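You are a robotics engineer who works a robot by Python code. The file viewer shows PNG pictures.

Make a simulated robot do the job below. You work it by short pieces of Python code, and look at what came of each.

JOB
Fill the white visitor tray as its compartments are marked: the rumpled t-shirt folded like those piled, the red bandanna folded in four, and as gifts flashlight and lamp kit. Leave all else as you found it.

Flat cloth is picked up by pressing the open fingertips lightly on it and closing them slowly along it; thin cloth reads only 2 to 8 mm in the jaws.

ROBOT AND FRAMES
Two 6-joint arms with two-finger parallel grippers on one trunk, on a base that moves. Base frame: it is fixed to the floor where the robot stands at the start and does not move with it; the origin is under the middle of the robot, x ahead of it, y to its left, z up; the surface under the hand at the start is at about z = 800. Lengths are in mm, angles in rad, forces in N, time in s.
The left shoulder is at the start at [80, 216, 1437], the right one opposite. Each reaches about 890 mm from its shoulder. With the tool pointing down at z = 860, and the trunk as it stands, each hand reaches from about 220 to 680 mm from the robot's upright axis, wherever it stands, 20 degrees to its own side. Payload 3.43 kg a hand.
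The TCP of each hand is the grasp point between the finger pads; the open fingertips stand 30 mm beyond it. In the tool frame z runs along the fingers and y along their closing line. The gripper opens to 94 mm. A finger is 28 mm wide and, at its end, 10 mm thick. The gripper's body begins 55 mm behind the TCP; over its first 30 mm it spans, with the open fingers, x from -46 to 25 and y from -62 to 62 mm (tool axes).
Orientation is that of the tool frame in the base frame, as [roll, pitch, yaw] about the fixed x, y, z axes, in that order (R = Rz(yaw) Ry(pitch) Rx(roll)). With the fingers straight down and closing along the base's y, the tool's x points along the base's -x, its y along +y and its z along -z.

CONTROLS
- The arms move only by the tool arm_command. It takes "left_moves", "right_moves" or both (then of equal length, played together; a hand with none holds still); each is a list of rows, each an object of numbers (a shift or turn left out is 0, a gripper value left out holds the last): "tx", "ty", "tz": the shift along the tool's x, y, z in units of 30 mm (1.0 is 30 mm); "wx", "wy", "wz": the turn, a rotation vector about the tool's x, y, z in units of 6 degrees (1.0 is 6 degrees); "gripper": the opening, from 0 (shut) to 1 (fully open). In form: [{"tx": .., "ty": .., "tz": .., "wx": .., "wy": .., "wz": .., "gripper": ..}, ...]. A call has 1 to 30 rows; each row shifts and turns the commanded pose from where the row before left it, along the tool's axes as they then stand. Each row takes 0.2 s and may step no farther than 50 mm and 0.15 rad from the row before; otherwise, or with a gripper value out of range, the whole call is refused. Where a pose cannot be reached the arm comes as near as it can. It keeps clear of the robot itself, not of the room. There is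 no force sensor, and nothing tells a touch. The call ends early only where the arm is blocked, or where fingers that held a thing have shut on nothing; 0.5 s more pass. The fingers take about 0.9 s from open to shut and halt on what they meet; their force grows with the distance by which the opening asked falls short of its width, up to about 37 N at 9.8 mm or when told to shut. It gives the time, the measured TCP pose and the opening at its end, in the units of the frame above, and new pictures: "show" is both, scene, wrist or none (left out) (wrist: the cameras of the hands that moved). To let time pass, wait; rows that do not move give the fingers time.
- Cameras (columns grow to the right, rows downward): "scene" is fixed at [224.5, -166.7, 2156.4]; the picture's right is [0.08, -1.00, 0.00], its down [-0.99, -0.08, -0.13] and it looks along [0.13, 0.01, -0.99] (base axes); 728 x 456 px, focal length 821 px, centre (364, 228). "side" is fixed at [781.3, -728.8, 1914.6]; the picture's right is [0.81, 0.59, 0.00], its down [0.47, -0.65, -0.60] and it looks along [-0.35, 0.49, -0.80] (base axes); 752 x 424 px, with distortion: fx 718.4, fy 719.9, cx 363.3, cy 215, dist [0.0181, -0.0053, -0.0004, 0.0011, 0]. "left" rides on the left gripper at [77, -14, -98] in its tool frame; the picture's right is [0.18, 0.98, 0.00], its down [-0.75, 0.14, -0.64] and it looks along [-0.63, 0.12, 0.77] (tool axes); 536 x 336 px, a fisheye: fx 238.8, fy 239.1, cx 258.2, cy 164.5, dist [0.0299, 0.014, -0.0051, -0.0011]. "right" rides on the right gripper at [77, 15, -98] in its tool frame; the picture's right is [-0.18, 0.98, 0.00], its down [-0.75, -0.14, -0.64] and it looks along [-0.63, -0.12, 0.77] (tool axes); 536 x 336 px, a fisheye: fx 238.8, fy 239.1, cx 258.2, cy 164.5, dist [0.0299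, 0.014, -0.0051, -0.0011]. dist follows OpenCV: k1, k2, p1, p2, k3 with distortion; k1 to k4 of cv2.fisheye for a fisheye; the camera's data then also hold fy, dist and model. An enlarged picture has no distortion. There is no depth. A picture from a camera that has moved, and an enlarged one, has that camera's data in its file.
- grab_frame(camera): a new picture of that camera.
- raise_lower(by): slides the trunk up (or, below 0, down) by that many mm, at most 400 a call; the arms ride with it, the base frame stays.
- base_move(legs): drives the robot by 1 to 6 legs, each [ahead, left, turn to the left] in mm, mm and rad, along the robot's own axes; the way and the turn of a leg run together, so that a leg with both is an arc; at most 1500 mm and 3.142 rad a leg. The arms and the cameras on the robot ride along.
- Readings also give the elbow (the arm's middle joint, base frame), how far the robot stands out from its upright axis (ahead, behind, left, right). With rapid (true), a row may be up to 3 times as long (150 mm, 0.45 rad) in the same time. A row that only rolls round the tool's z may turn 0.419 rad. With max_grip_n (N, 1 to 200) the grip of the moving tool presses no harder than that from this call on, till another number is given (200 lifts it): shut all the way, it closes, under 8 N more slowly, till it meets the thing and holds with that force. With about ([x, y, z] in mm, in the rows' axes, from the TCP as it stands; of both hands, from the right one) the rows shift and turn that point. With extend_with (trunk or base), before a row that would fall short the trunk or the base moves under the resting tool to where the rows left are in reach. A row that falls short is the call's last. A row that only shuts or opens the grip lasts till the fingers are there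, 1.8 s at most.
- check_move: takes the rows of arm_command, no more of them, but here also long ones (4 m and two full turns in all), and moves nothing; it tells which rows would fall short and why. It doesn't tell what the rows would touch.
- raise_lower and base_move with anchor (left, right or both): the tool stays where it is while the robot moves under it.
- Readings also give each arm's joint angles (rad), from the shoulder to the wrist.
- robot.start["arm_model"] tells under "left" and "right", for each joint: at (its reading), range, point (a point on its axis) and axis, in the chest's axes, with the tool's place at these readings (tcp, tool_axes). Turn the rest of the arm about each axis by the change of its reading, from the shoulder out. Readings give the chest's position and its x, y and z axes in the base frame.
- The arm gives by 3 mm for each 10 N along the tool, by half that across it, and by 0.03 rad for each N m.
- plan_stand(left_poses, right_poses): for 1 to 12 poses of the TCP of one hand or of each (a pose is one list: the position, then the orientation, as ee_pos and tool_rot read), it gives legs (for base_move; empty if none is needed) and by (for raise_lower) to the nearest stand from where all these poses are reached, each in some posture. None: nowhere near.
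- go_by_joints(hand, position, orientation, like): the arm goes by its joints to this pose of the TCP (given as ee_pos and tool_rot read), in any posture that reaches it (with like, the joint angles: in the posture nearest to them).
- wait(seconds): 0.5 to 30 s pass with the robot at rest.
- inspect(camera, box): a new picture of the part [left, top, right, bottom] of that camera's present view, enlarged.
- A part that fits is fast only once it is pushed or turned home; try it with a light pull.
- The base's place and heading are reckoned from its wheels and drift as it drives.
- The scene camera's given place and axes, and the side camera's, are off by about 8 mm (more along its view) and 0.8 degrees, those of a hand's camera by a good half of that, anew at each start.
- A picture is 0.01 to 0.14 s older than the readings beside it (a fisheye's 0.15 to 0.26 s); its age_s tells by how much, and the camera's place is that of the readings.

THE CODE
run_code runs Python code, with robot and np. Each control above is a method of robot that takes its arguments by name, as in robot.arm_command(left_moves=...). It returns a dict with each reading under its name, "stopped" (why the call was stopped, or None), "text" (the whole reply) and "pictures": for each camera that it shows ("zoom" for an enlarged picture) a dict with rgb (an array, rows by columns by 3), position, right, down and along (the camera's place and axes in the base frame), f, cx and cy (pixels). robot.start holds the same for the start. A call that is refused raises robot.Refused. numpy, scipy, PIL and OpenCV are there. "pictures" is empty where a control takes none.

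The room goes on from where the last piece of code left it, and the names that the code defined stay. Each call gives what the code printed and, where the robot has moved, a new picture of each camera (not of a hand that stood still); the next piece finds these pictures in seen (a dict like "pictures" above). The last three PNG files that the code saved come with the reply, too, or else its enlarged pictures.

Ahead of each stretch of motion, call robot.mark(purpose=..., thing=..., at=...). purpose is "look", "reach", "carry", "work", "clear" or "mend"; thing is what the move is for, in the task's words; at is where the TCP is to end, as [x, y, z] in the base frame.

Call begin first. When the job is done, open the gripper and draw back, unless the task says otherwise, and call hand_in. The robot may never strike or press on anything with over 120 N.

Request:
begin()

```text
The code runs in /workdir/runs/start0.
time: 0.0
left_ee_pos: [577.3, 273.8, 1027.6]
left_tool_rot: [-3.142, 0.002, -3.142]
left_gripper_width: 94.1
left_joint angles: [0.117, 0.469, 0.0, 1.543, 0.0, -2.011, -0.117]
left_elbow: [276.0, 239.0, 1131.0]
right_ee_pos: [613.3, -242.3, 985.0]
right_tool_rot: [3.14, 0.002, -3.14]
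right_gripper_width: 94.1
right_joint angles: [0.051, 0.536, 0.0, 1.295, 0.002, -1.829, -0.051]
right_elbow: [297.0, -227.0, 1144.0]
trunk travel left (down, up): [-768.0, 72.0]
robot x, y, heading: [1.5, 6.3, -0.002]
stands out: [660.0, 380.0, 360.0, 360.0]
chest position: [0.4, -0.0, 1436.9]
chest axes: [[1.0, 0.0, -0.0003], [0.0, 1.0, 0.0], [0.0003, 0.0, 1.0]]
at 0 s; pictures: scene, right, left, side
```

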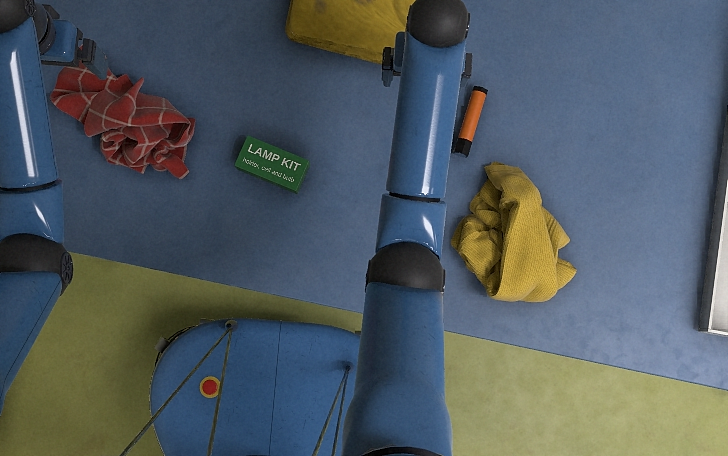

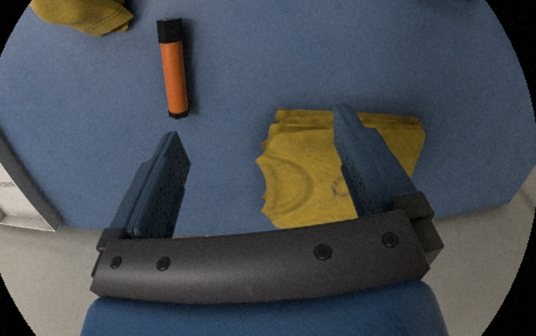

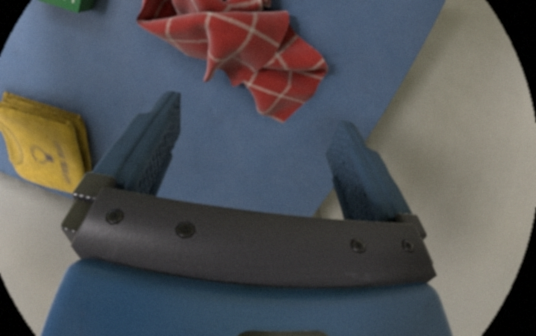

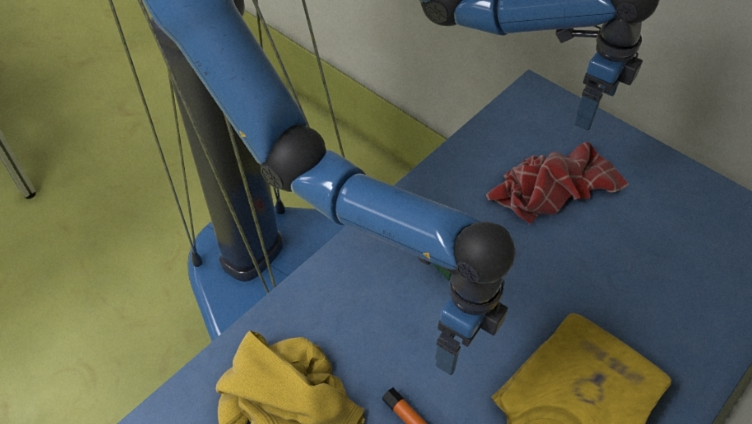

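```python
import numpy as np, cv2
from PIL import Image
print(robot.start.keys())
for k,v in robot.start.items():
    if k not in ('pictures','text'): print(k, v)
for c,p in robot.start['pictures'].items():
    print(c,{k:(v if k!='rgb' else v.shape) for k,v in p.items()})
print([m for m in dir(robot) if not m.startswith('_')])
r=robot.inspect(camera='scene',box=[560,100,728,400])
r=robot.inspect(camera='side',box=[470,290,700,424])
r=robot.inspect(camera='right',box=[230,80,450,240])
```

```text
dict_keys(['stopped', 'text', 'time', 'left_ee_pos', 'left_tool_rot', 'left_gripper_width', 'left_joint angles', 'left_elbow', 'right_ee_pos', 'right_tool_rot', 'right_gripper_width', 'right_joint angles', 'right_elbow', 'trunk travel left (down, up)', 'robot x, y, heading', 'stands out', 'chest position', 'chest axes', 'pictures', 'arm_model'])
stopped None
time 0.0
left_ee_pos [577.3, 273.8, 1027.6]
left_tool_rot [-3.142, 0.002, -3.142]
left_gripper_width 94.1
left_joint angles [0.117, 0.469, 0.0, 1.543, 0.0, -2.011, -0.117]
left_elbow [276.0, 239.0, 1131.0]
right_ee_pos [613.3, -242.3, 985.0]
right_tool_rot [3.14, 0.002, -3.14]
right_gripper_width 94.1
right_joint angles [0.051, 0.536, 0.0, 1.295, 0.002, -1.829, -0.051]
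right_elbow [297.0, -227.0, 1144.0]
trunk travel left (down, up) [-768.0, 72.0]
robot x, y, heading [1.5, 6.3, -0.002]
stands out [660.0, 380.0, 360.0, 360.0]
chest position [0.4, -0.0, 1436.9]
chest axes [[1.0, 0.0, -0.0003], [0.0, 1.0, 0.0], [0.0003, 0.0, 1.0]]
arm_model {'left': {'at': [0.11641, 0.46932, 0.0, 1.54357, -0.00017, -2.0101, -0.11624], 'range': [[-1.8675, 1.8675], [-1.15192, 2.16421], [0.0, 0.0], [0.03491, 2.56563], [-2.86234, 2.86234], [-2.00713, 2.00713], [-3.00197, 3.00197]], 'point': [[79.6, 215.6, 102.1], [79.6, 215.6, 0.2], [128.4, 221.3, -96.7], [275.3, 238.5, -306.2], [382.2, 251.0, -296.2], [576.0, 273.7, -203.8], [576.3, 273.7, -273.8]], 'axis': [[-0.0003, 0.0, 1.0], [0.1161, -0.9932, 0.0], [0.0, 0.0, 0.0], [0.1161, -0.9932, 0.0], [-0.8976, -0.105, -0.428], [0.1162, -0.9932, -0.0001], [-0.003, -0.0004, 1.0]], 'slides': [False, False, False, False, False, False, False], 'tcp': [576.7, 273.8, -408.8], 'tool_axes': [[-1.0, -0.0003, -0.003], [-0.0003, 1.0, 0.0004], [0.003, 0.0004, -1.0]]}, 'right': {'at': [0.05044, 0.53634, 0.0, 1.29469, 0.00122, -1.82945, -0.05114], 'range': [[-1.8675, 1.8675], [-1.15192, 2.16421], [0.0, 0.0], [0.03491, 2.56563], [-2.86234, 2.86234], [-2.00713, 2.00713], [-3.00197, 3.00197]], 'point': [[79.6, -215.6, 102.1], [79.6, -215.6, 0.2], [135.1, -218.4, -93.2], [296.4, -226.6, -292.3], [404.0, -232.0, -301.9], [612.4, -242.5, -246.3], [612.5, -242.5, -316.3]], 'axis': [[0.0003, 0.0, -1.0], [-0.0504, -0.9987, 0.0], [0.0, 0.0, 0.0], [-0.0504, -0.9987, 0.0], [0.965, -0.0487, 0.2576], [-0.0501, -0.9987, -0.0011], [0.0019, 0.0011, -1.0]], 'slides': [False, False, False, False, False, False, False], 'tcp': [612.8, -242.3, -451.3], 'tool_axes': [[-1.0, -0.0009, -0.0019], [-0.0009, 1.0, 0.001], [0.0019, 0.0011, -1.0]]}}
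scene {'position': array([ 224.5, -166.7, 2156.4]), 'right': array([ 0.0834, -0.9965,  0.    ]), 'down': array([-0.9879, -0.0827, -0.1309]), 'along': array([ 0.1305,  0.0109, -0.9914]), 'f': 820.8, 'cx': 364.0, 'cy': 228.0, 'age_s': 0.085, 'rgb': (456, 728, 3)}
right {'position': array([ 536.1, -228.6, 1082.9]), 'right': array([0.1824, 0.9832, 0.0016]), 'down': array([ 0.7526, -0.1406,  0.6434]), 'along': array([ 0.6328, -0.1162, -0.7656]), 'f': 238.8, 'cx': 258.2, 'cy': 164.5, 'fy': 239.1, 'dist': array([ 0.0299,  0.014 , -0.0051, -0.0011]), 'model': 'fisheye', 'age_s': 0.243, 'rgb': (336, 536, 3)}
left {'position': array([ 500.4,  260. , 1125.1]), 'right': array([-0.1851,  0.9827,  0.    ]), 'down': array([0.7516, 0.1415, 0.6442]), 'along': array([ 0.6331,  0.1192, -0.7648]), 'f': 238.8, 'cx': 258.2, 'cy': 164.5, 'fy': 239.1, 'dist': array([ 0.0299,  0.014 , -0.0051, -0.0011]), 'model': 'fisheye', 'age_s': 0.232, 'rgb': (336, 536, 3)}
side {'position': array([ 781.3, -728.8, 1914.6]), 'right': array([0.8103, 0.586 , 0.    ]), 'down': array([ 0.4683, -0.6476, -0.6011]), 'along': array([-0.3523,  0.4871, -0.7991]), 'f': 718.4, 'cx': 363.3, 'cy': 215.0, 'fy': 719.9, 'dist': array([ 0.0181, -0.0053, -0.0004,  0.0011,  0.    ]), 'model': 'radial', 'age_s': 0.098, 'rgb': (424, 752, 3)}
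['Refused', 'start']
at 0 s; pictures: 002_zoom.png, 003_zoom.png, 004_zoom.png
```

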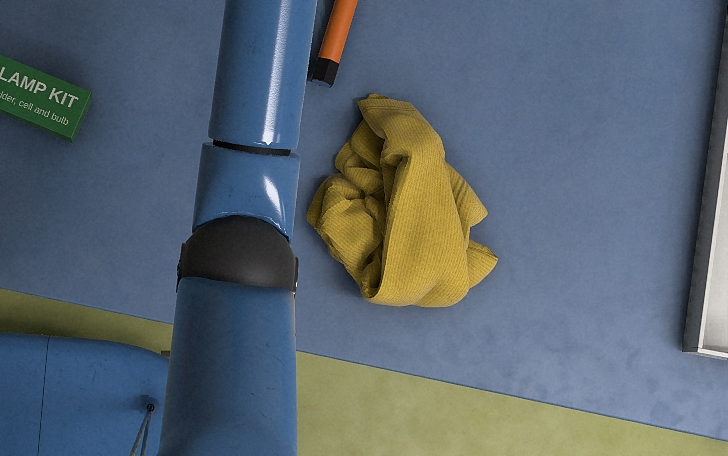

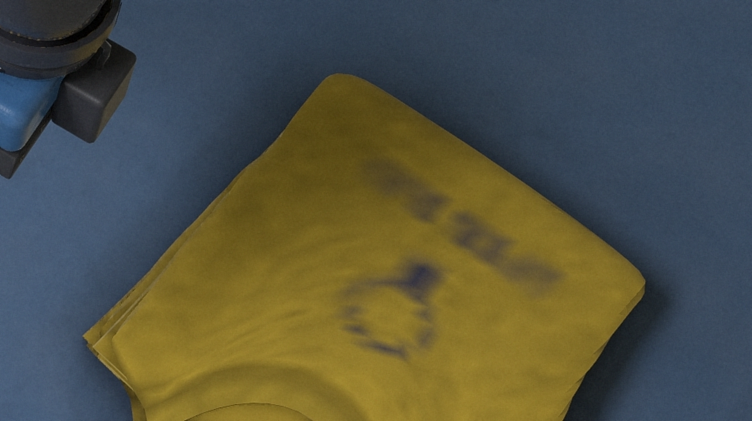

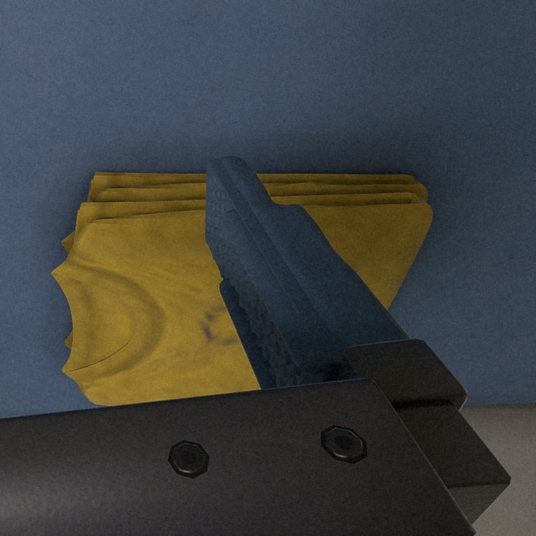

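```python
from scipy.spatial.transform import Rotation as Rot
def ray(p,u,v):
    fx=p['f']; fy=p.get('fy',fx)
    K=np.array([[fx,0,p['cx']],[0,fy,p['cy']],[0,0,1.]])
    m=p.get('model')
    if m=='fisheye':
        xd=(u-p['cx'])/fx; yd=(v-p['cy'])/fy; rd=np.hypot(xd,yd); k=p['dist']; th=rd
        for _ in range(20):
            th=th-(th*(1+k[0]*th**2+k[1]*th**4+k[2]*th**6+k[3]*th**8)-rd)/(1+3*k[0]*th**2+5*k[1]*th**4+7*k[2]*th**6+9*k[3]*th**8)
        s=np.sin(th)/max(rd,1e-9); d=np.array([xd*s,yd*s,np.cos(th)])
    elif m=='radial':
        x,y=cv2.undistortPoints(np.array([[[u,v]]],float),K,np.array(p['dist']))[0,0]; d=np.array([x,y,1])
    else: d=np.array([(u-p['cx'])/fx,(v-p['cy'])/fy,1])
    w=d[0]*np.array(p['right'])+d[1]*np.array(p['down'])+d[2]*np.array(p['along'])
    return w/np.linalg.norm(w)
def bp(p,u,v,z=800):
    d=ray(p,u,v); o=np.array(p['position']); return o+d*(z-o[2])/d[2]
def proj(p,P):
    P=np.asarray(P,float); Q=P-np.array(p['position'])
    x=Q@np.array(p['right']); y=Q@np.array(p['down']); z=Q@np.array(p['along'])
    fx=p['f']; fy=p.get('fy',fx); m=p.get('model')
    if m=='fisheye':
        r=np.hypot(x,y); th=np.arctan2(r,z); k=p['dist']
        td=th*(1+k[0]*th**2+k[1]*th**4+k[2]*th**6+k[3]*th**8); s=td/np.maximum(r,1e-9)
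        u=p['cx']+fx*x*s; v=p['cy']+fy*y*s
        u=np.where(th>1.45,-1e4,u)
    else:
        a=x/z;b=y/z
        if m=='radial':
            k1,k2,p1,p2,k3=p['dist']; r2=a*a+b*b; g=1+k1*r2+k2*r2**2+k3*r2**3
            a,b=a*g+2*p1*a*b+p2*(r2+2*a*a), b*g+p1*(r2+2*b*b)+2*p2*a*b
        u=p['cx']+fx*a; v=p['cy']+fy*b
        u=np.where(z<=0,-1e4,u)
    return np.stack([u,v],-1)
def tri(obs):
    A=np.zeros((3,3));b=np.zeros(3)
    for p,u,v in obs:
        d=ray(p,u,v);M=np.eye(3)-np.outer(d,d);A+=M;b+=M@np.array(p['position'])
    X=np.linalg.solve(A,b)
    return X,[float(np.linalg.norm((np.eye(3)-np.outer(ray(p,u,v),ray(p,u,v)))@(X-np.array(p['position'])))) for p,u,v in obs]
def ortho(p,x0,x1,y0,y1,z=800,s=1.0,grid=50,name=None):
    # picture: up=+x, left=+y ; s px per mm
    W=int((y1-y0)*s);H=int((x1-x0)*s)
    ys=y1-np.arange(W)/s; xs=x1-np.arange(H)/s
    X,Y=np.meshgrid(xs,ys,indexing='ij'); P=np.stack([X,Y,np.full_like(X,z)],-1)
    uv=proj(p,P).astype(np.float32)
    im=cv2.remap(np.ascontiguousarray(p['rgb']),uv[...,0],uv[...,1],cv2.INTER_CUBIC)
    if grid:
        ov=im.copy()
        for x in range(int(np.ceil(x0/grid)*grid),int(x1)+1,grid):
            r=int((x1-x)*s); cv2.line(ov,(0,r),(W,r),(255,255,255),1)
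        for y in range(int(np.ceil(y0/grid)*grid),int(y1)+1,grid):
            c=int((y1-y)*s); cv2.line(ov,(c,0),(c,H),(255,255,255),1)
        im=cv2.addWeighted(im,0.8,ov,0.2,0)
        for x in range(int(np.ceil(x0/grid)*grid),int(x1)+1,grid):
            cv2.putText(im,str(x),(2,int((x1-x)*s)-2),0,0.38,(255,255,255),1,cv2.LINE_AA)
        for y in range(int(np.ceil(y0/grid)*grid),int(y1)+1,grid):
            cv2.putText(im,str(y),(int((y1-y)*s)+2,H-4),0,0.38,(255,255,255),1,cv2.LINE_AA)
    if name: Image.fromarray(im).save(name)
    return im
S=robot.start['pictures']
for n,(c,u,v) in dict(e1=('scene',70,253),e2=('scene',727,388),tray=('scene',699,330),tray2=('scene',718,170),cornerL=('side',528,70),far=('side',751,190),far2=('side',713,423),ne=('side',120,423)).items():
    print(n,bp(S[c],u,v).round())
ortho(S['scene'],100,850,-850,500,s=0.9,grid=100,name='a.png')
ortho(S['side'],100,1000,-600,600,s=0.9,grid=100,name='b.png')
ortho(S['right'],200,1100,-1300,300,s=0.7,grid=100,name='c.png')
```

```text
e1 [321. 331. 800.]
e2 [ 191. -761.  800.]
tray [ 281. -713.  800.]
tray2 [ 551. -737.  800.]
cornerL [352. 506. 800.]
far [876. 450. 800.]
far2 [981. -59. 800.]
ne [ 218. -612.  800.]
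at 0 s; pictures: a.png, b.png, c.png
```

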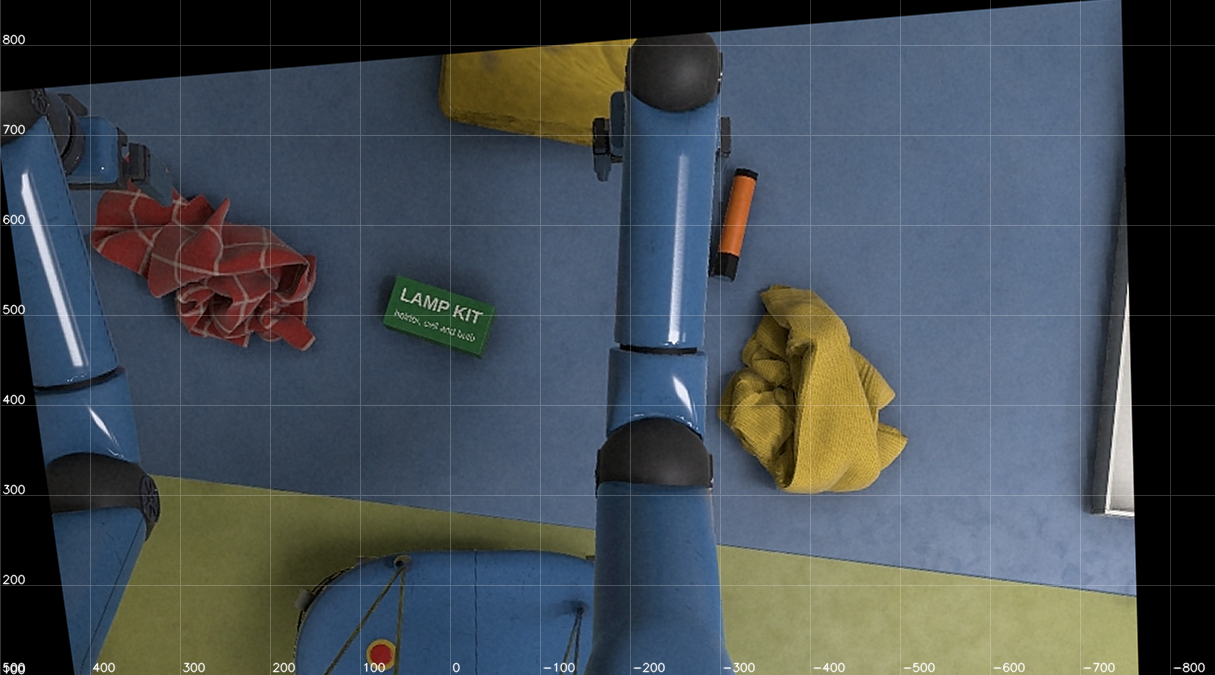

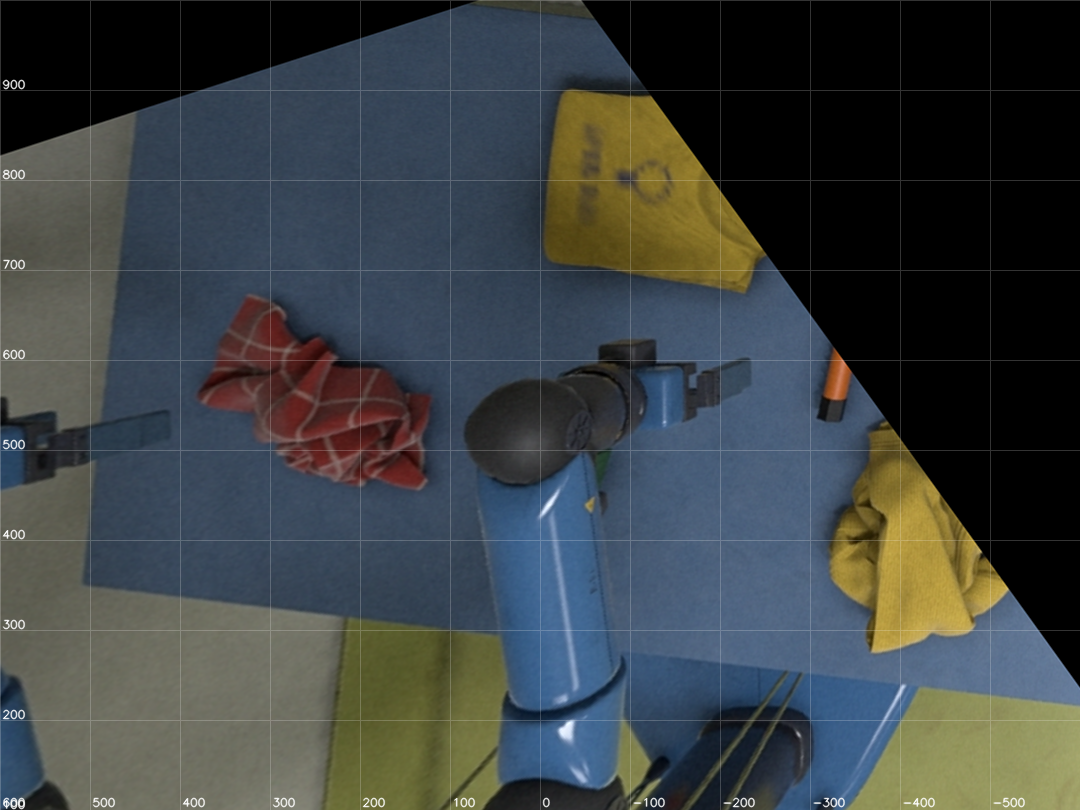

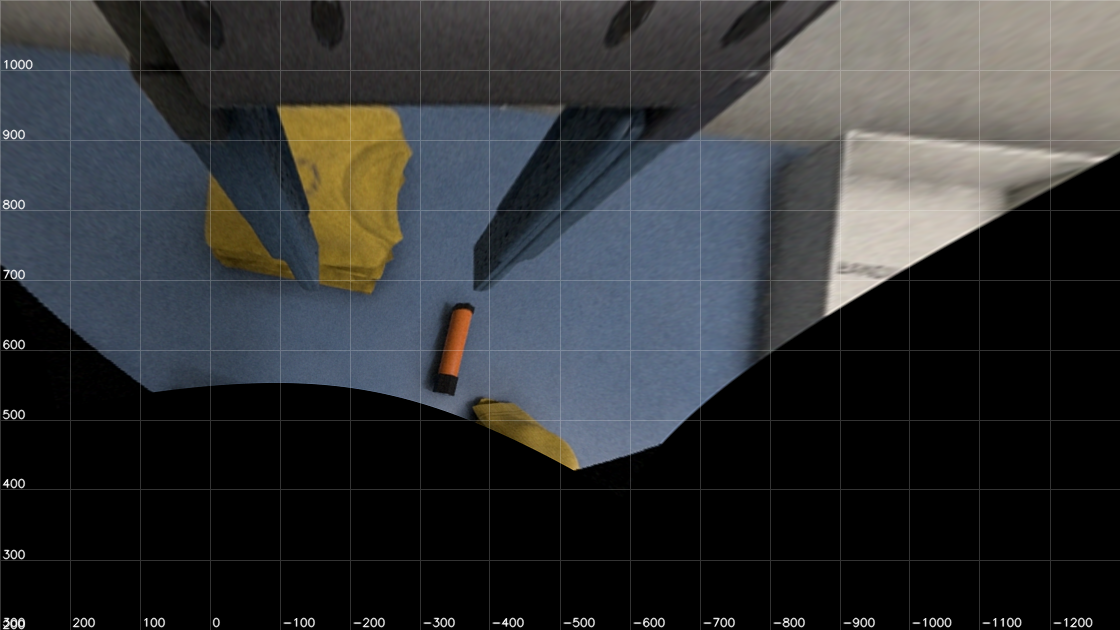

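```python
def zoom(cam,box,name=None):
    r=robot.inspect(camera=cam,box=[int(b) for b in box]); p=r['pictures']['zoom']
    if name: Image.fromarray(p['rgb']).save(name)
    return p
z1=zoom('scene',[440,150,600,310],'a.png')
z2=zoom('side',[205,325,375,424],'b.png')
z3=zoom('right',[245,95,345,235],'c.png')
print({k:v for k,v in z1.items() if k!='rgb'})
print({k:v for k,v in z3.items() if k!='rgb'})
```

```text
{'position': array([ 224.5, -166.7, 2156.4]), 'right': array([ 0.0834, -0.9965,  0.    ]), 'down': array([-0.9879, -0.0827, -0.1309]), 'along': array([ 0.1305,  0.0109, -0.9914]), 'f': 2339.3, 'cx': -80.6, 'cy': 222.3, 'age_s': 0.085}
{'position': array([ 536.1, -228.6, 1082.9]), 'right': array([0.1824, 0.9832, 0.0016]), 'down': array([ 0.7526, -0.1406,  0.6434]), 'along': array([ 0.6328, -0.1162, -0.7656]), 'f': 854.5, 'cx': 125.7, 'cy': 265.8, 'age_s': 0.243}
at 0 s; pictures: a.png, b.png, c.png
```

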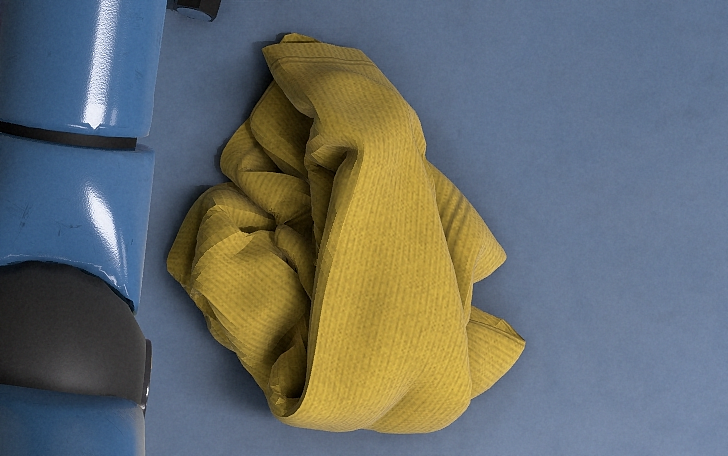

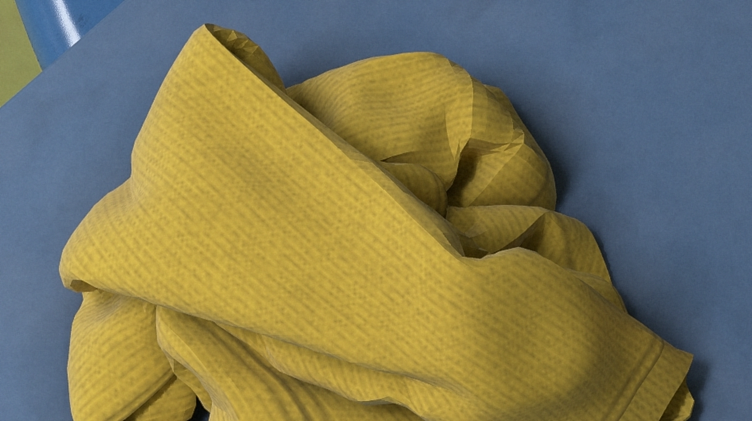

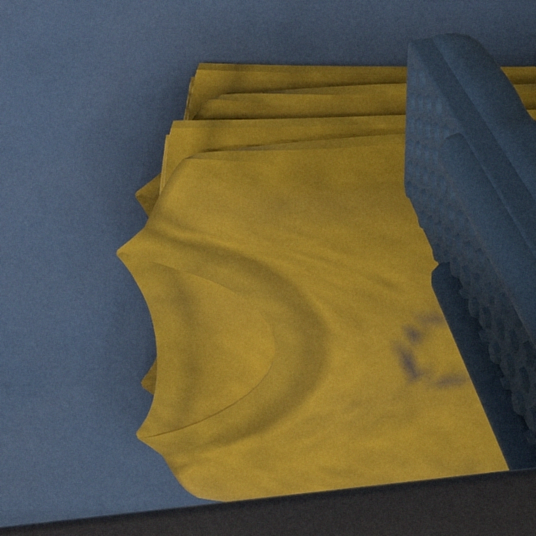

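```python
z4=zoom('scene',[45,55,205,190],'a.png')
z5=zoom('left',[0,85,110,200],'b.png')
z6=zoom('right',[0,125,100,245],'c.png')
```

```text
at 0 s; pictures: a.png, b.png, c.png
```

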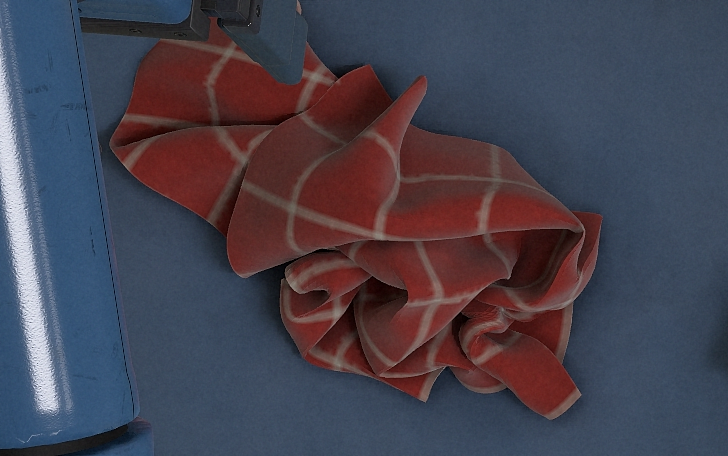

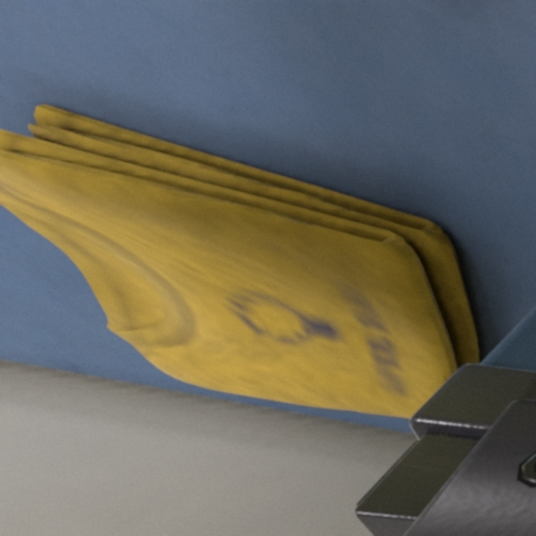

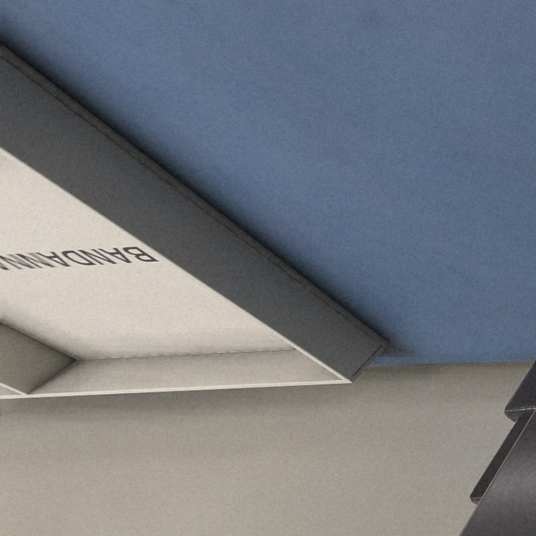

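```python
za=zoom('scene',[465,155,565,231],'a.png')
zb=zoom('scene',[480,225,590,305],'b.png')
zc=zoom('scene',[225,125,335,201],'c.png')
```

```text
at 0 s; pictures: a.png, b.png, c.png
```

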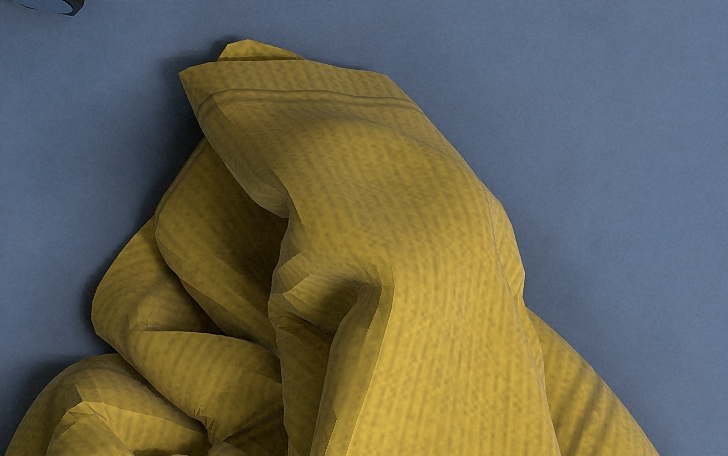

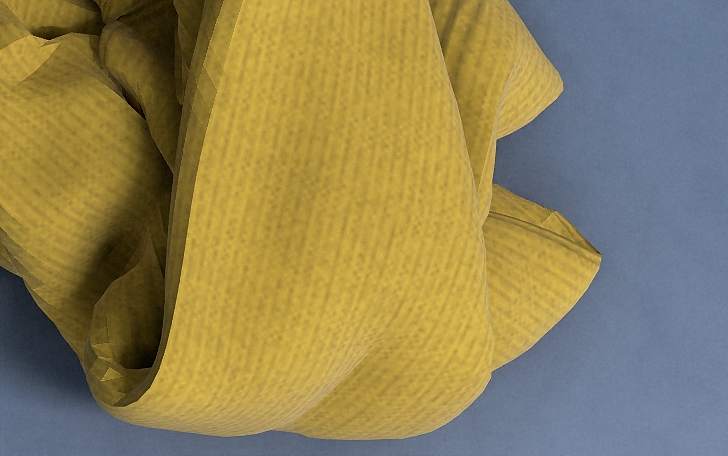

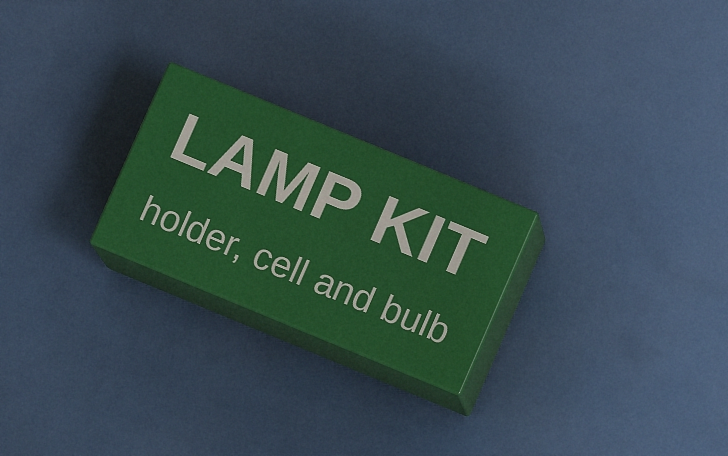

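```python
zd=zoom('scene',[420,80,520,162],'a.png')
ze=zoom('right',[120,10,230,125],'b.png')
zf=zoom('side',[350,370,460,424],'c.png')
```

```text
at 0 s; pictures: a.png, b.png, c.png
```

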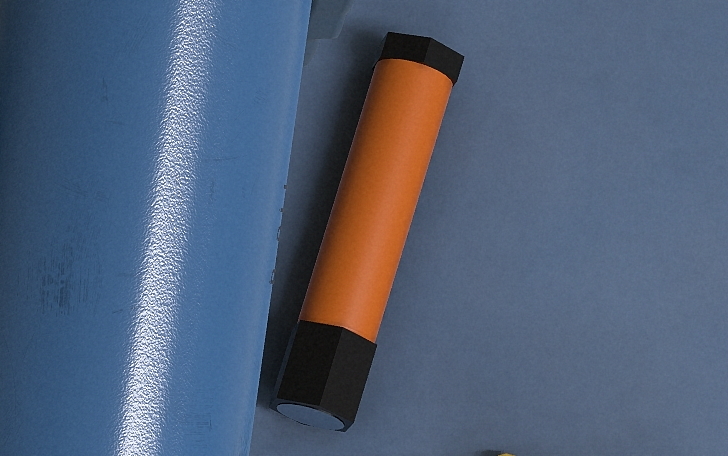

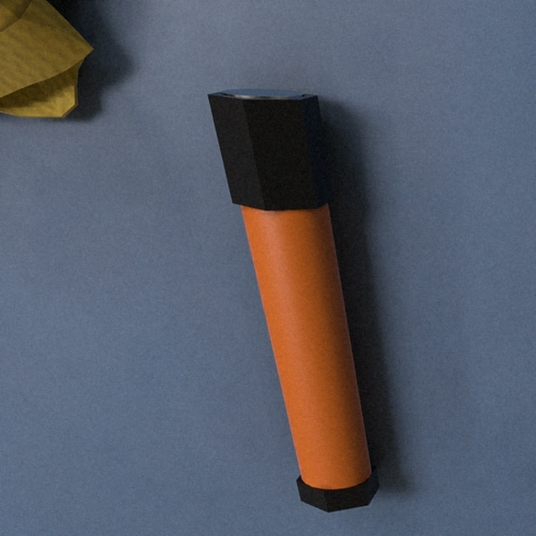

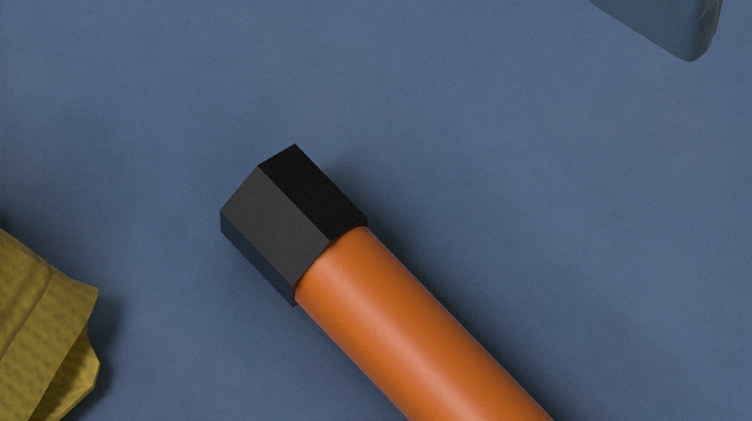

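```python
print(tri([(za,180,72),(ze,93,48),(zf,99,289)]))
print(tri([(zd,341,328),(ze,261,210),(zf,329,239)]))
print(tri([(zd,322,404),(ze,246,97),(zf,260,166)]))
print(tri([(zd,341,328),(ze,261,210)]),tri([(ze,261,210),(zf,329,239)]),tri([(zd,341,328),(zf,329,239)]))
for z in (812,):
    print('flash scene',bp(zd,424,50,z),bp(zd,314,405,z)); print('flash right',bp(ze,338,492,z),bp(ze,265,100,z))
for q in [(171,63),(538,212),(459,394),(91,243)]: print(bp(zc,*q,832).round(1))
print(bp(zc,467,416,800), bp(zc,104,266,800))
zg=zoom('side',[480,300,690,424],'a.png')
zh=zoom('left',[20,0,120,60],'b.png')
zi=zoom('side',[400,235,500,300],'c.png')
```

```text
(array([ 521.18838337, -359.24285509,  808.41103625]), [15.22528683414487, 9.145924253660812, 7.380077874853797])
(array([ 562.21738806, -324.24688372,  825.98749465]), [16.131393497958495, 10.214929834442572, 7.033255192580426])
(array([ 538.41184232, -318.632337  ,  822.84500649]), [14.332881196420045, 9.030827539987188, 6.188862329870425])
(array([ 550.23215711, -303.39736177,  895.09439288]), [6.0443082527062595, 6.044308252706455]) (array([ 562.70413979, -333.39314789,  830.27536434]), [0.3400179157230021, 0.3400179157232407]) (array([ 562.61661181, -316.32044371,  800.13568128]), [8.164699303614883, 8.164699303614853])
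flash scene [ 654.03434373 -328.83616314  812.        ] [ 541.34501987 -303.01567915  812.        ]
flash right [ 655.96393964 -355.82923702  812.        ] [ 539.49325061 -327.58408426  812.        ]
[536.4  52.  832. ]
[503.2 -52.6 832. ]
[451.  -35.8 832. ]
[484.4  68.7 832. ]
[450.41616238 -35.42493797 800.        ] [484.40171484  70.0349782  800.        ]
at 0 s; pictures: a.png, b.png, c.png
```

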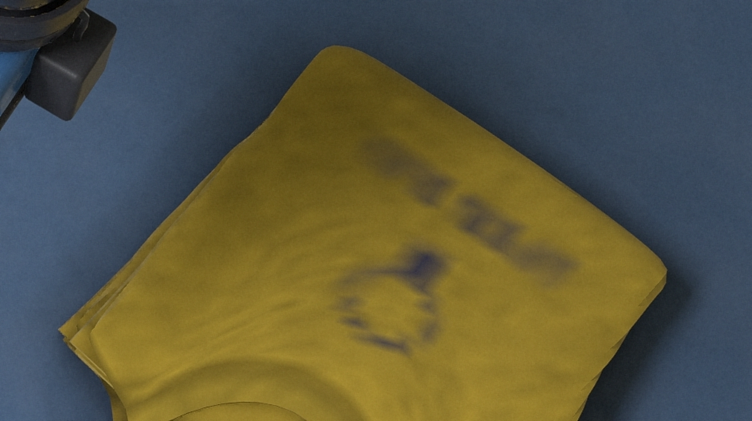

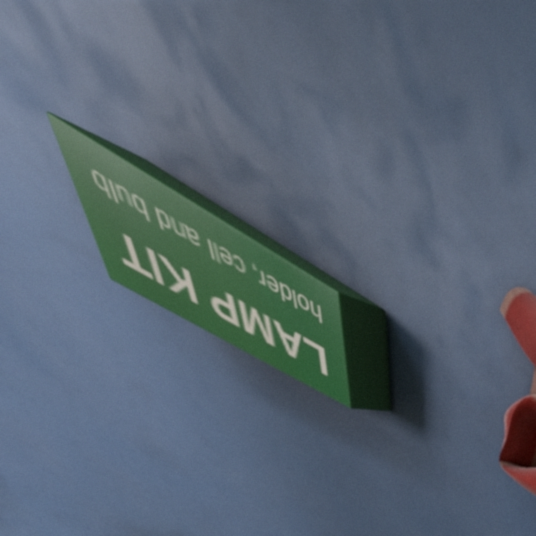

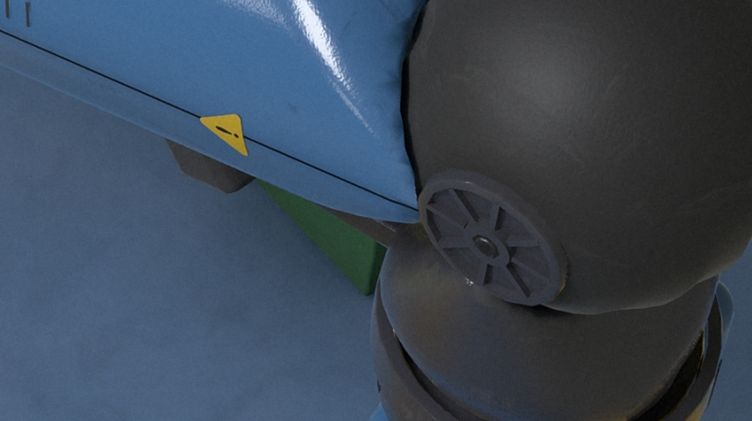

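```python
def RM(rpy): return Rot.from_euler('xyz',rpy).as_matrix()
st=robot.start
def toolpose(st,h): return np.array(st[h+'_ee_pos'],float),RM(st[h+'_tool_rot'])
def overlay(p,pts,name=None,col=(255,0,0)):
    im=p['rgb'].copy()
    for P in pts:
        u,v=proj(p,P)
        if abs(u)<5000 and abs(v)<5000: cv2.circle(im,(int(round(u)),int(round(v))),3,col,1)
    if name: Image.fromarray(im).save(name)
    return im
def tips(st,h):
    t,R=toolpose(st,h); w=st[h+'_gripper_width']/2
    return [t+R@np.array([x,s*(w+d),30]) for s in(-1,1) for x in(-14,14) for d in (0,10)]
zr1=zoom('right',[140,115,215,190]); zr2=zoom('right',[315,90,390,165])
zl1=zoom('left',[130,75,205,150]); zl2=zoom('left',[310,105,385,180])
a=np.vstack([np.hstack([overlay(zr1,tips(st,'right')),overlay(zr2,tips(st,'right'))]),np.hstack([overlay(zl1,tips(st,'left')),overlay(zl2,tips(st,'left'))])])
Image.fromarray(a).save('a.png')
zs1=zoom('side',[400,300,530,385]); zs2=zoom('side',[540,55,670,140])
Image.fromarray(np.vstack([overlay(zs1,tips(st,'right')),overlay(zs2,tips(st,'left'))])).save('b.png')
zs3=zoom('scene',[30,15,150,90]); zs4=zoom('scene',[365,25,485,100])
Image.fromarray(np.vstack([overlay(zs3,tips(st,'left')),overlay(zs4,tips(st,'right'))])).save('c.png')
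```

```text
at 0 s; pictures: a.png, b.png, c.png
```

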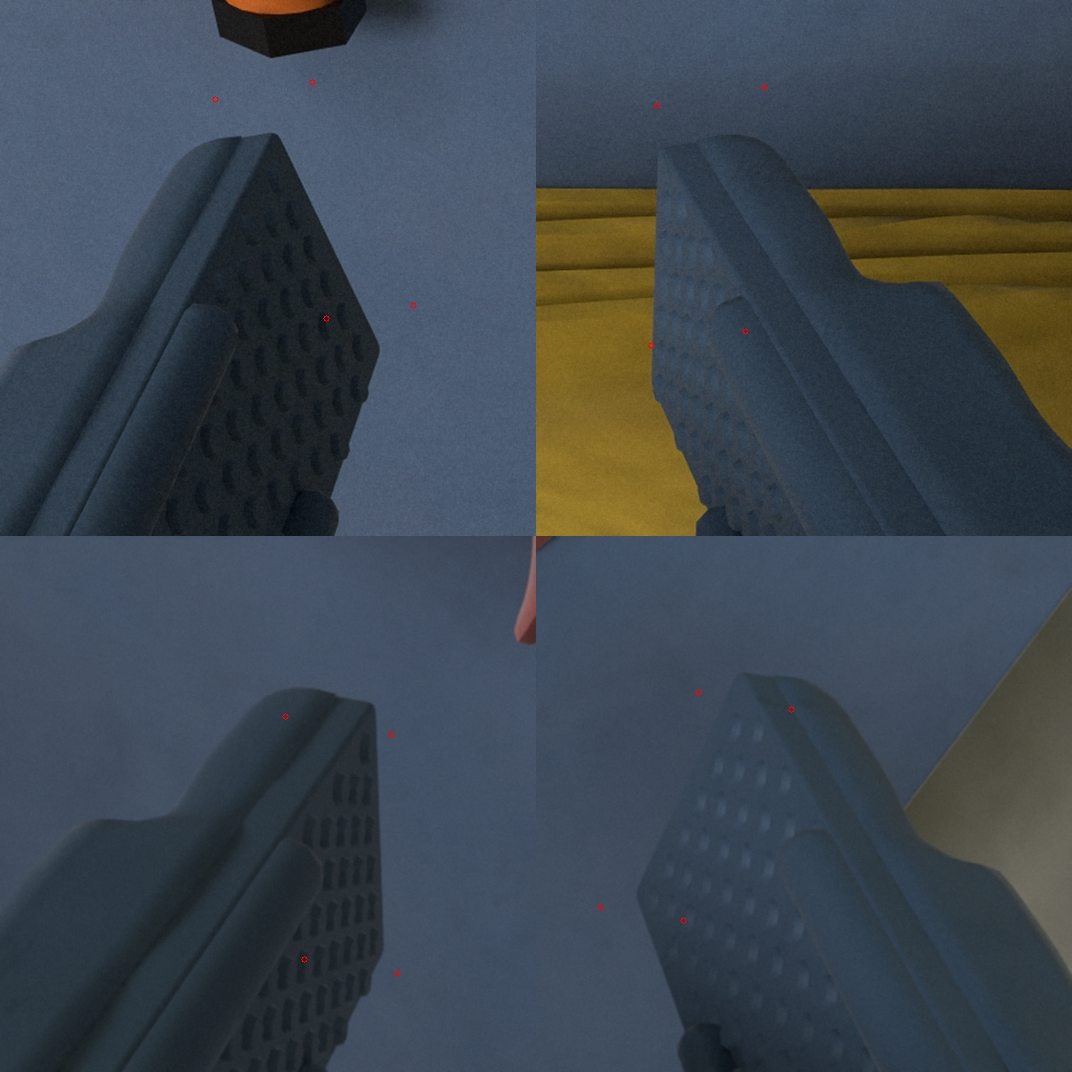

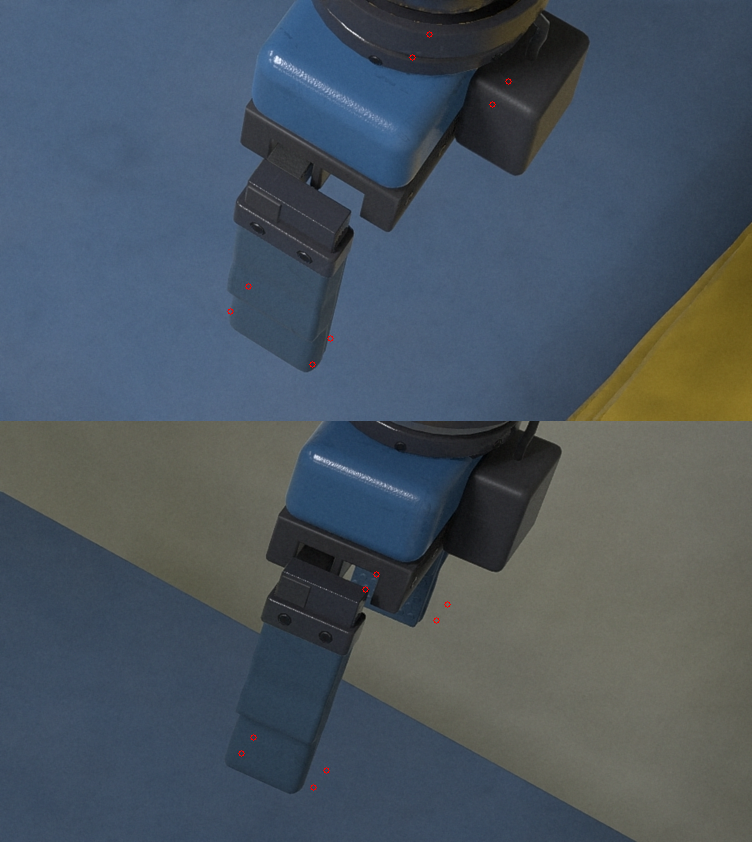

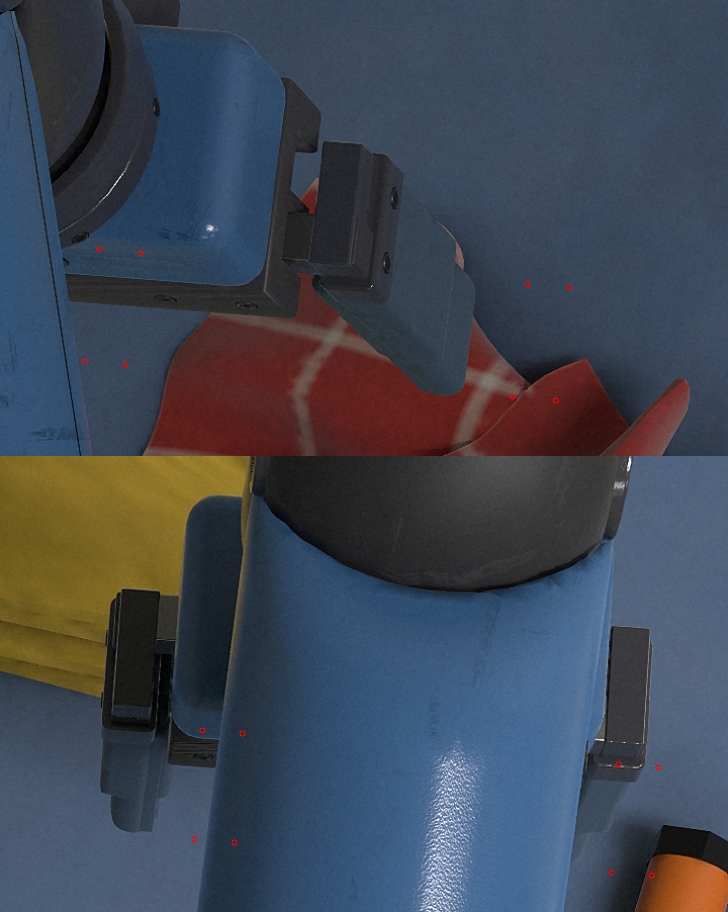

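```python
zb1=zoom('side',[480,135,635,228],'a.png')
zb2=zoom('left',[130,0,335,130],'b.png')
zb3=zoom('right',[320,90,440,200],'c.png')
```

```text
at 0 s; pictures: a.png, b.png, c.png
```

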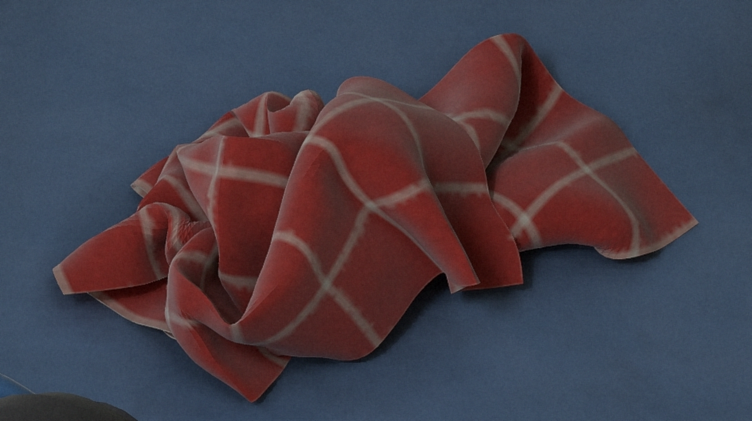

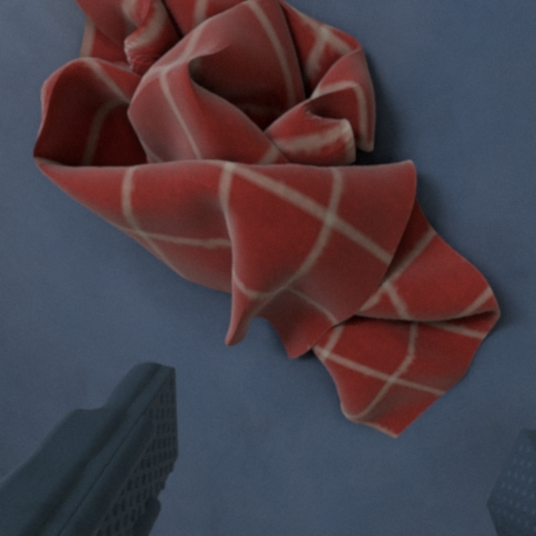

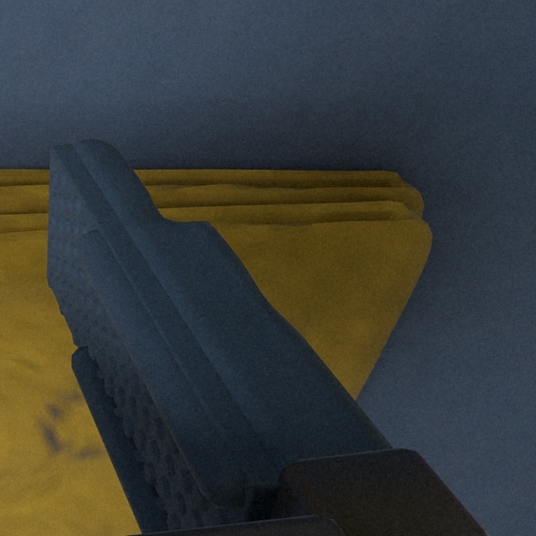

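```python
from scipy.optimize import least_squares
CAL={c:np.zeros(6) for c in ('scene','side','left','right')}
def fix(p,cam,c=None):
    c=CAL[cam] if c is None else c
    A=np.stack([p['right'],p['down'],p['along']],1).astype(float)
    U,_,Vt=np.linalg.svd(A);A=U@Vt
    B=A@Rot.from_rotvec(c[:3]).as_matrix()
    q=dict(p); q['right'],q['down'],q['along']=B[:,0],B[:,1],B[:,2]; q['position']=np.array(p['position'])+A@c[3:]
    q['cam']=cam
    return q
tL,RL=toolpose(st,'left'); tR,RR=toolpose(st,'right')
# known points: (cam,pic,u,v,(t,R),x,side,kind)
KN=[('right',zr1,275,133,(tR,RR),14,-1,'in'),('right',zr1,380,350,(tR,RR),-14,-1,'in'),('right',zr2,124,148,(tR,RR),14,1,'in'),('right',zr2,117,388,(tR,RR),-14,1,'in'),
('left',zl1,374,167,(tL,RL),14,-1,'in'),('left',zl1,383,414,(tL,RL),-14,-1,'in'),('left',zl2,205,136,(tL,RL),14,1,'in'),('left',zl2,101,357,(tL,RL),-14,1,'in'),
('scene',zs3,476,281,(tL,RL),-14,-1,'out'),('scene',zs3,464,398,(tL,RL),14,-1,'out'),('scene',zs4,152,376,(tR,RR),14,1,'in'),('scene',zs4,109,373,(tR,RR),14,1,'out'),
('side',zs1,228,325,(tR,RR),14,-1,'out'),('side',zs1,313,377,(tR,RR),-14,-1,'out'),('side',zs2,224,344,(tL,RL),14,-1,'out'),('side',zs2,299,378,(tL,RL),-14,-1,'out')]
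SH=[[('scene',za,180,72),('right',ze,93,48),('side',zf,99,289)],
[('scene',zd,341,328),('right',ze,261,210),('side',zf,329,239)],
[('scene',zd,430,38),('right',ze,329,513)],
[('scene',zc,171,63),('left',zh,352,408)],[('scene',zc,538,212),('left',zh,110,279)],[('scene',zc,459,394),('left',zh,48,112)],[('scene',zc,91,243),('left',zh,339,290)],
[('side',zb1,697,222),('left',zb2,397,437),('scene',zs3,318,178)],
[('side',zb1,524,220),('left',zb2,322,353),('scene',z4,310,76)],
[('side',zb1,523,284),('left',zb2,291,358),('scene',z4,371,65)],
[('side',zb1,252,403),('scene',z4,601,214)],
[('side',zb1,53,270),('scene',z4,551,419)],[('side',zb1,64,293),('scene',z4,581,394)],
[('side',zb1,326,285),('left',zb2,132,231),('scene',z4,497,178)],
[('side',zg,59,329),('right',z3,198,64),('left',z5,36,106)],
[('side',zg,424,263),('left',z5,318,327)],
]
def calib(KN,SH,verbose=True):
    cams=list(CAL)
    X0=[tri([(p,u,v) for c,p,u,v in s])[0] for s in SH]
    def res(x):
        C={c:x[6*i:6*i+6] for i,c in enumerate(cams)}; g,zt=x[24:26]; X=x[26:].reshape(-1,3); r=[]
        for c in cams:
            k=1 if c in('scene','side') else .55
            r+=list(C[c][:3]/(0.010*k))+list(C[c][3:]/(6*k))
        r+=[(g-48)/1.5,(zt-30)/0.7]
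        def e(c,p,u,v,P,sig):
            q=fix(p,c,C[c]); d=np.linalg.norm(P-q['position']); return list((proj(q,P)-[u,v])/q['f']*d/sig)
        for c,p,u,v,(t,R),xx,s,kind in KN:
            P=t+R@np.array([xx,s*(g+(9 if kind=='out' else 0)),zt]); r+=e(c,p,u,v,P,0.4 if c in('left','right') else 1.2)
        for s,P in zip(SH,X):
            for c,p,u,v in s: r+=e(c,p,u,v,P,1.0)
        return np.array(r)
    sol=least_squares(res,np.r_[np.zeros(24),48,30,np.ravel(X0)],loss='soft_l1',x_scale=np.r_[np.tile([.01]*3+[5]*3,4),1,1,np.ones(3*len(SH))])
    for i,c in enumerate(cams): CAL[c]=sol.x[6*i:6*i+6]
    if verbose:
        for c in cams: print(c,np.degrees(CAL[c][:3]).round(2),CAL[c][3:].round(1))
        print(sol.x[24:26]); print(sol.x[26:].reshape(-1,3).round(1)); print(np.round(sol.fun[26:],1))
    return sol
np.set_printoptions(suppress=True,linewidth=160)
sol=calib(KN,SH)
print('kit bottom', tri([(fix(zh,'left'),391,410)]+[(fix(zc,'scene'),171,63)])[0])
for z in (795,800,805): print(z,bp(fix(zh,'left'),391,410,z),bp(fix(zh,'left'),386,312,z),bp(fix(zi,'side'),368,295,z))
```

```text
scene [-0.14  0.66  0.24] [ 5.  -1.4  3.5]
side [0.42 0.41 0.41] [-6.   2.7 -1.9]
left [ 0.1 -0.2  0. ] [-0.9  1.9  4.6]
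right [-0.12  0.08 -0.02] [ 1.5 -5.1  1.6]
[48.38281241 29.77559571]
[[ 519.1 -363.5  812. ]
 [ 560.  -329.   831. ]
 [ 651.2 -349.7  829.7]
 [ 536.3   29.7  833.5]
 [ 502.4  -74.   834.4]
 [ 450.6  -56.9  833.6]
 [ 483.8   46.7  833.5]
 [ 678.5  330.3  803.4]
 [ 618.3  267.4  825.3]
 [ 631.1  247.2  809.4]
 [ 564.4  124.4  806. ]
 [ 459.6  138.3  806.6]
 [ 471.9  123.3  814.7]
 [ 568.1  166.   847.3]
 [ 674.8 -226.1  806.2]
 [ 801.5 -111.6  836.6]]
[-0.1 -0.3  0.2  0.2 -0.   0.2 -0.  -0.4  0.1 -0.4  0.1  0.7  0.2 -0.4 -0.2  0.5  0.3 -0.1 -0.1 -0.9 -0.8 -0.   0.6  0.   0.4  0.2 -0.2  0.   0.1  0.5 -0.7
  0.1 -0.9  0.2 -0.3  0.3 -0.3  0.1  0.5 -0.2  0.3 -0.1 -0.1 -0.1 -0.1 -0.3 -0.2 -0.2  0.  -0.1  0.  -0.1 -0.   0.2 -0.   0.1 -0.1  0.2 -0.   0.  -0.2  0.6
 -0.1  0.2  0.3  0.1 -1.  -0.3 -0.8  0.1  0.3 -0.5  0.8 -0.2  3.3 -0.1  0.1  0.3 -0.6 -0.7 -1.  -0.5  0.6 -0.1  0.3  0.5  0.1 -0.   0.1  0.1 -0.1  0.  -0.1
 -0.1 -0.3 -0.7  0.4  0.5  1.5  0.2  0.5  0.2  0.3  0.8 -0.  -0.6 -0.9  0.1  0.1  0.5]
kit bottom [538.78764116  34.18027625 806.77958475]
795 [536.41898917  26.86514815 795.        ] [485.33473391  43.69466166 795.        ] [500.43173556 -68.98426539 795.        ]
800 [535.93765206  30.42095834 800.        ] [485.63265902  46.99374688 800.        ] [501.67303785 -71.95871404 800.        ]
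805 [535.45631495  33.97676854 805.        ] [485.93058413  50.29283211 805.        ] [502.91434013 -74.9331627  805.        ]
at 0 s; pictures: none, as the robot has not moved
```

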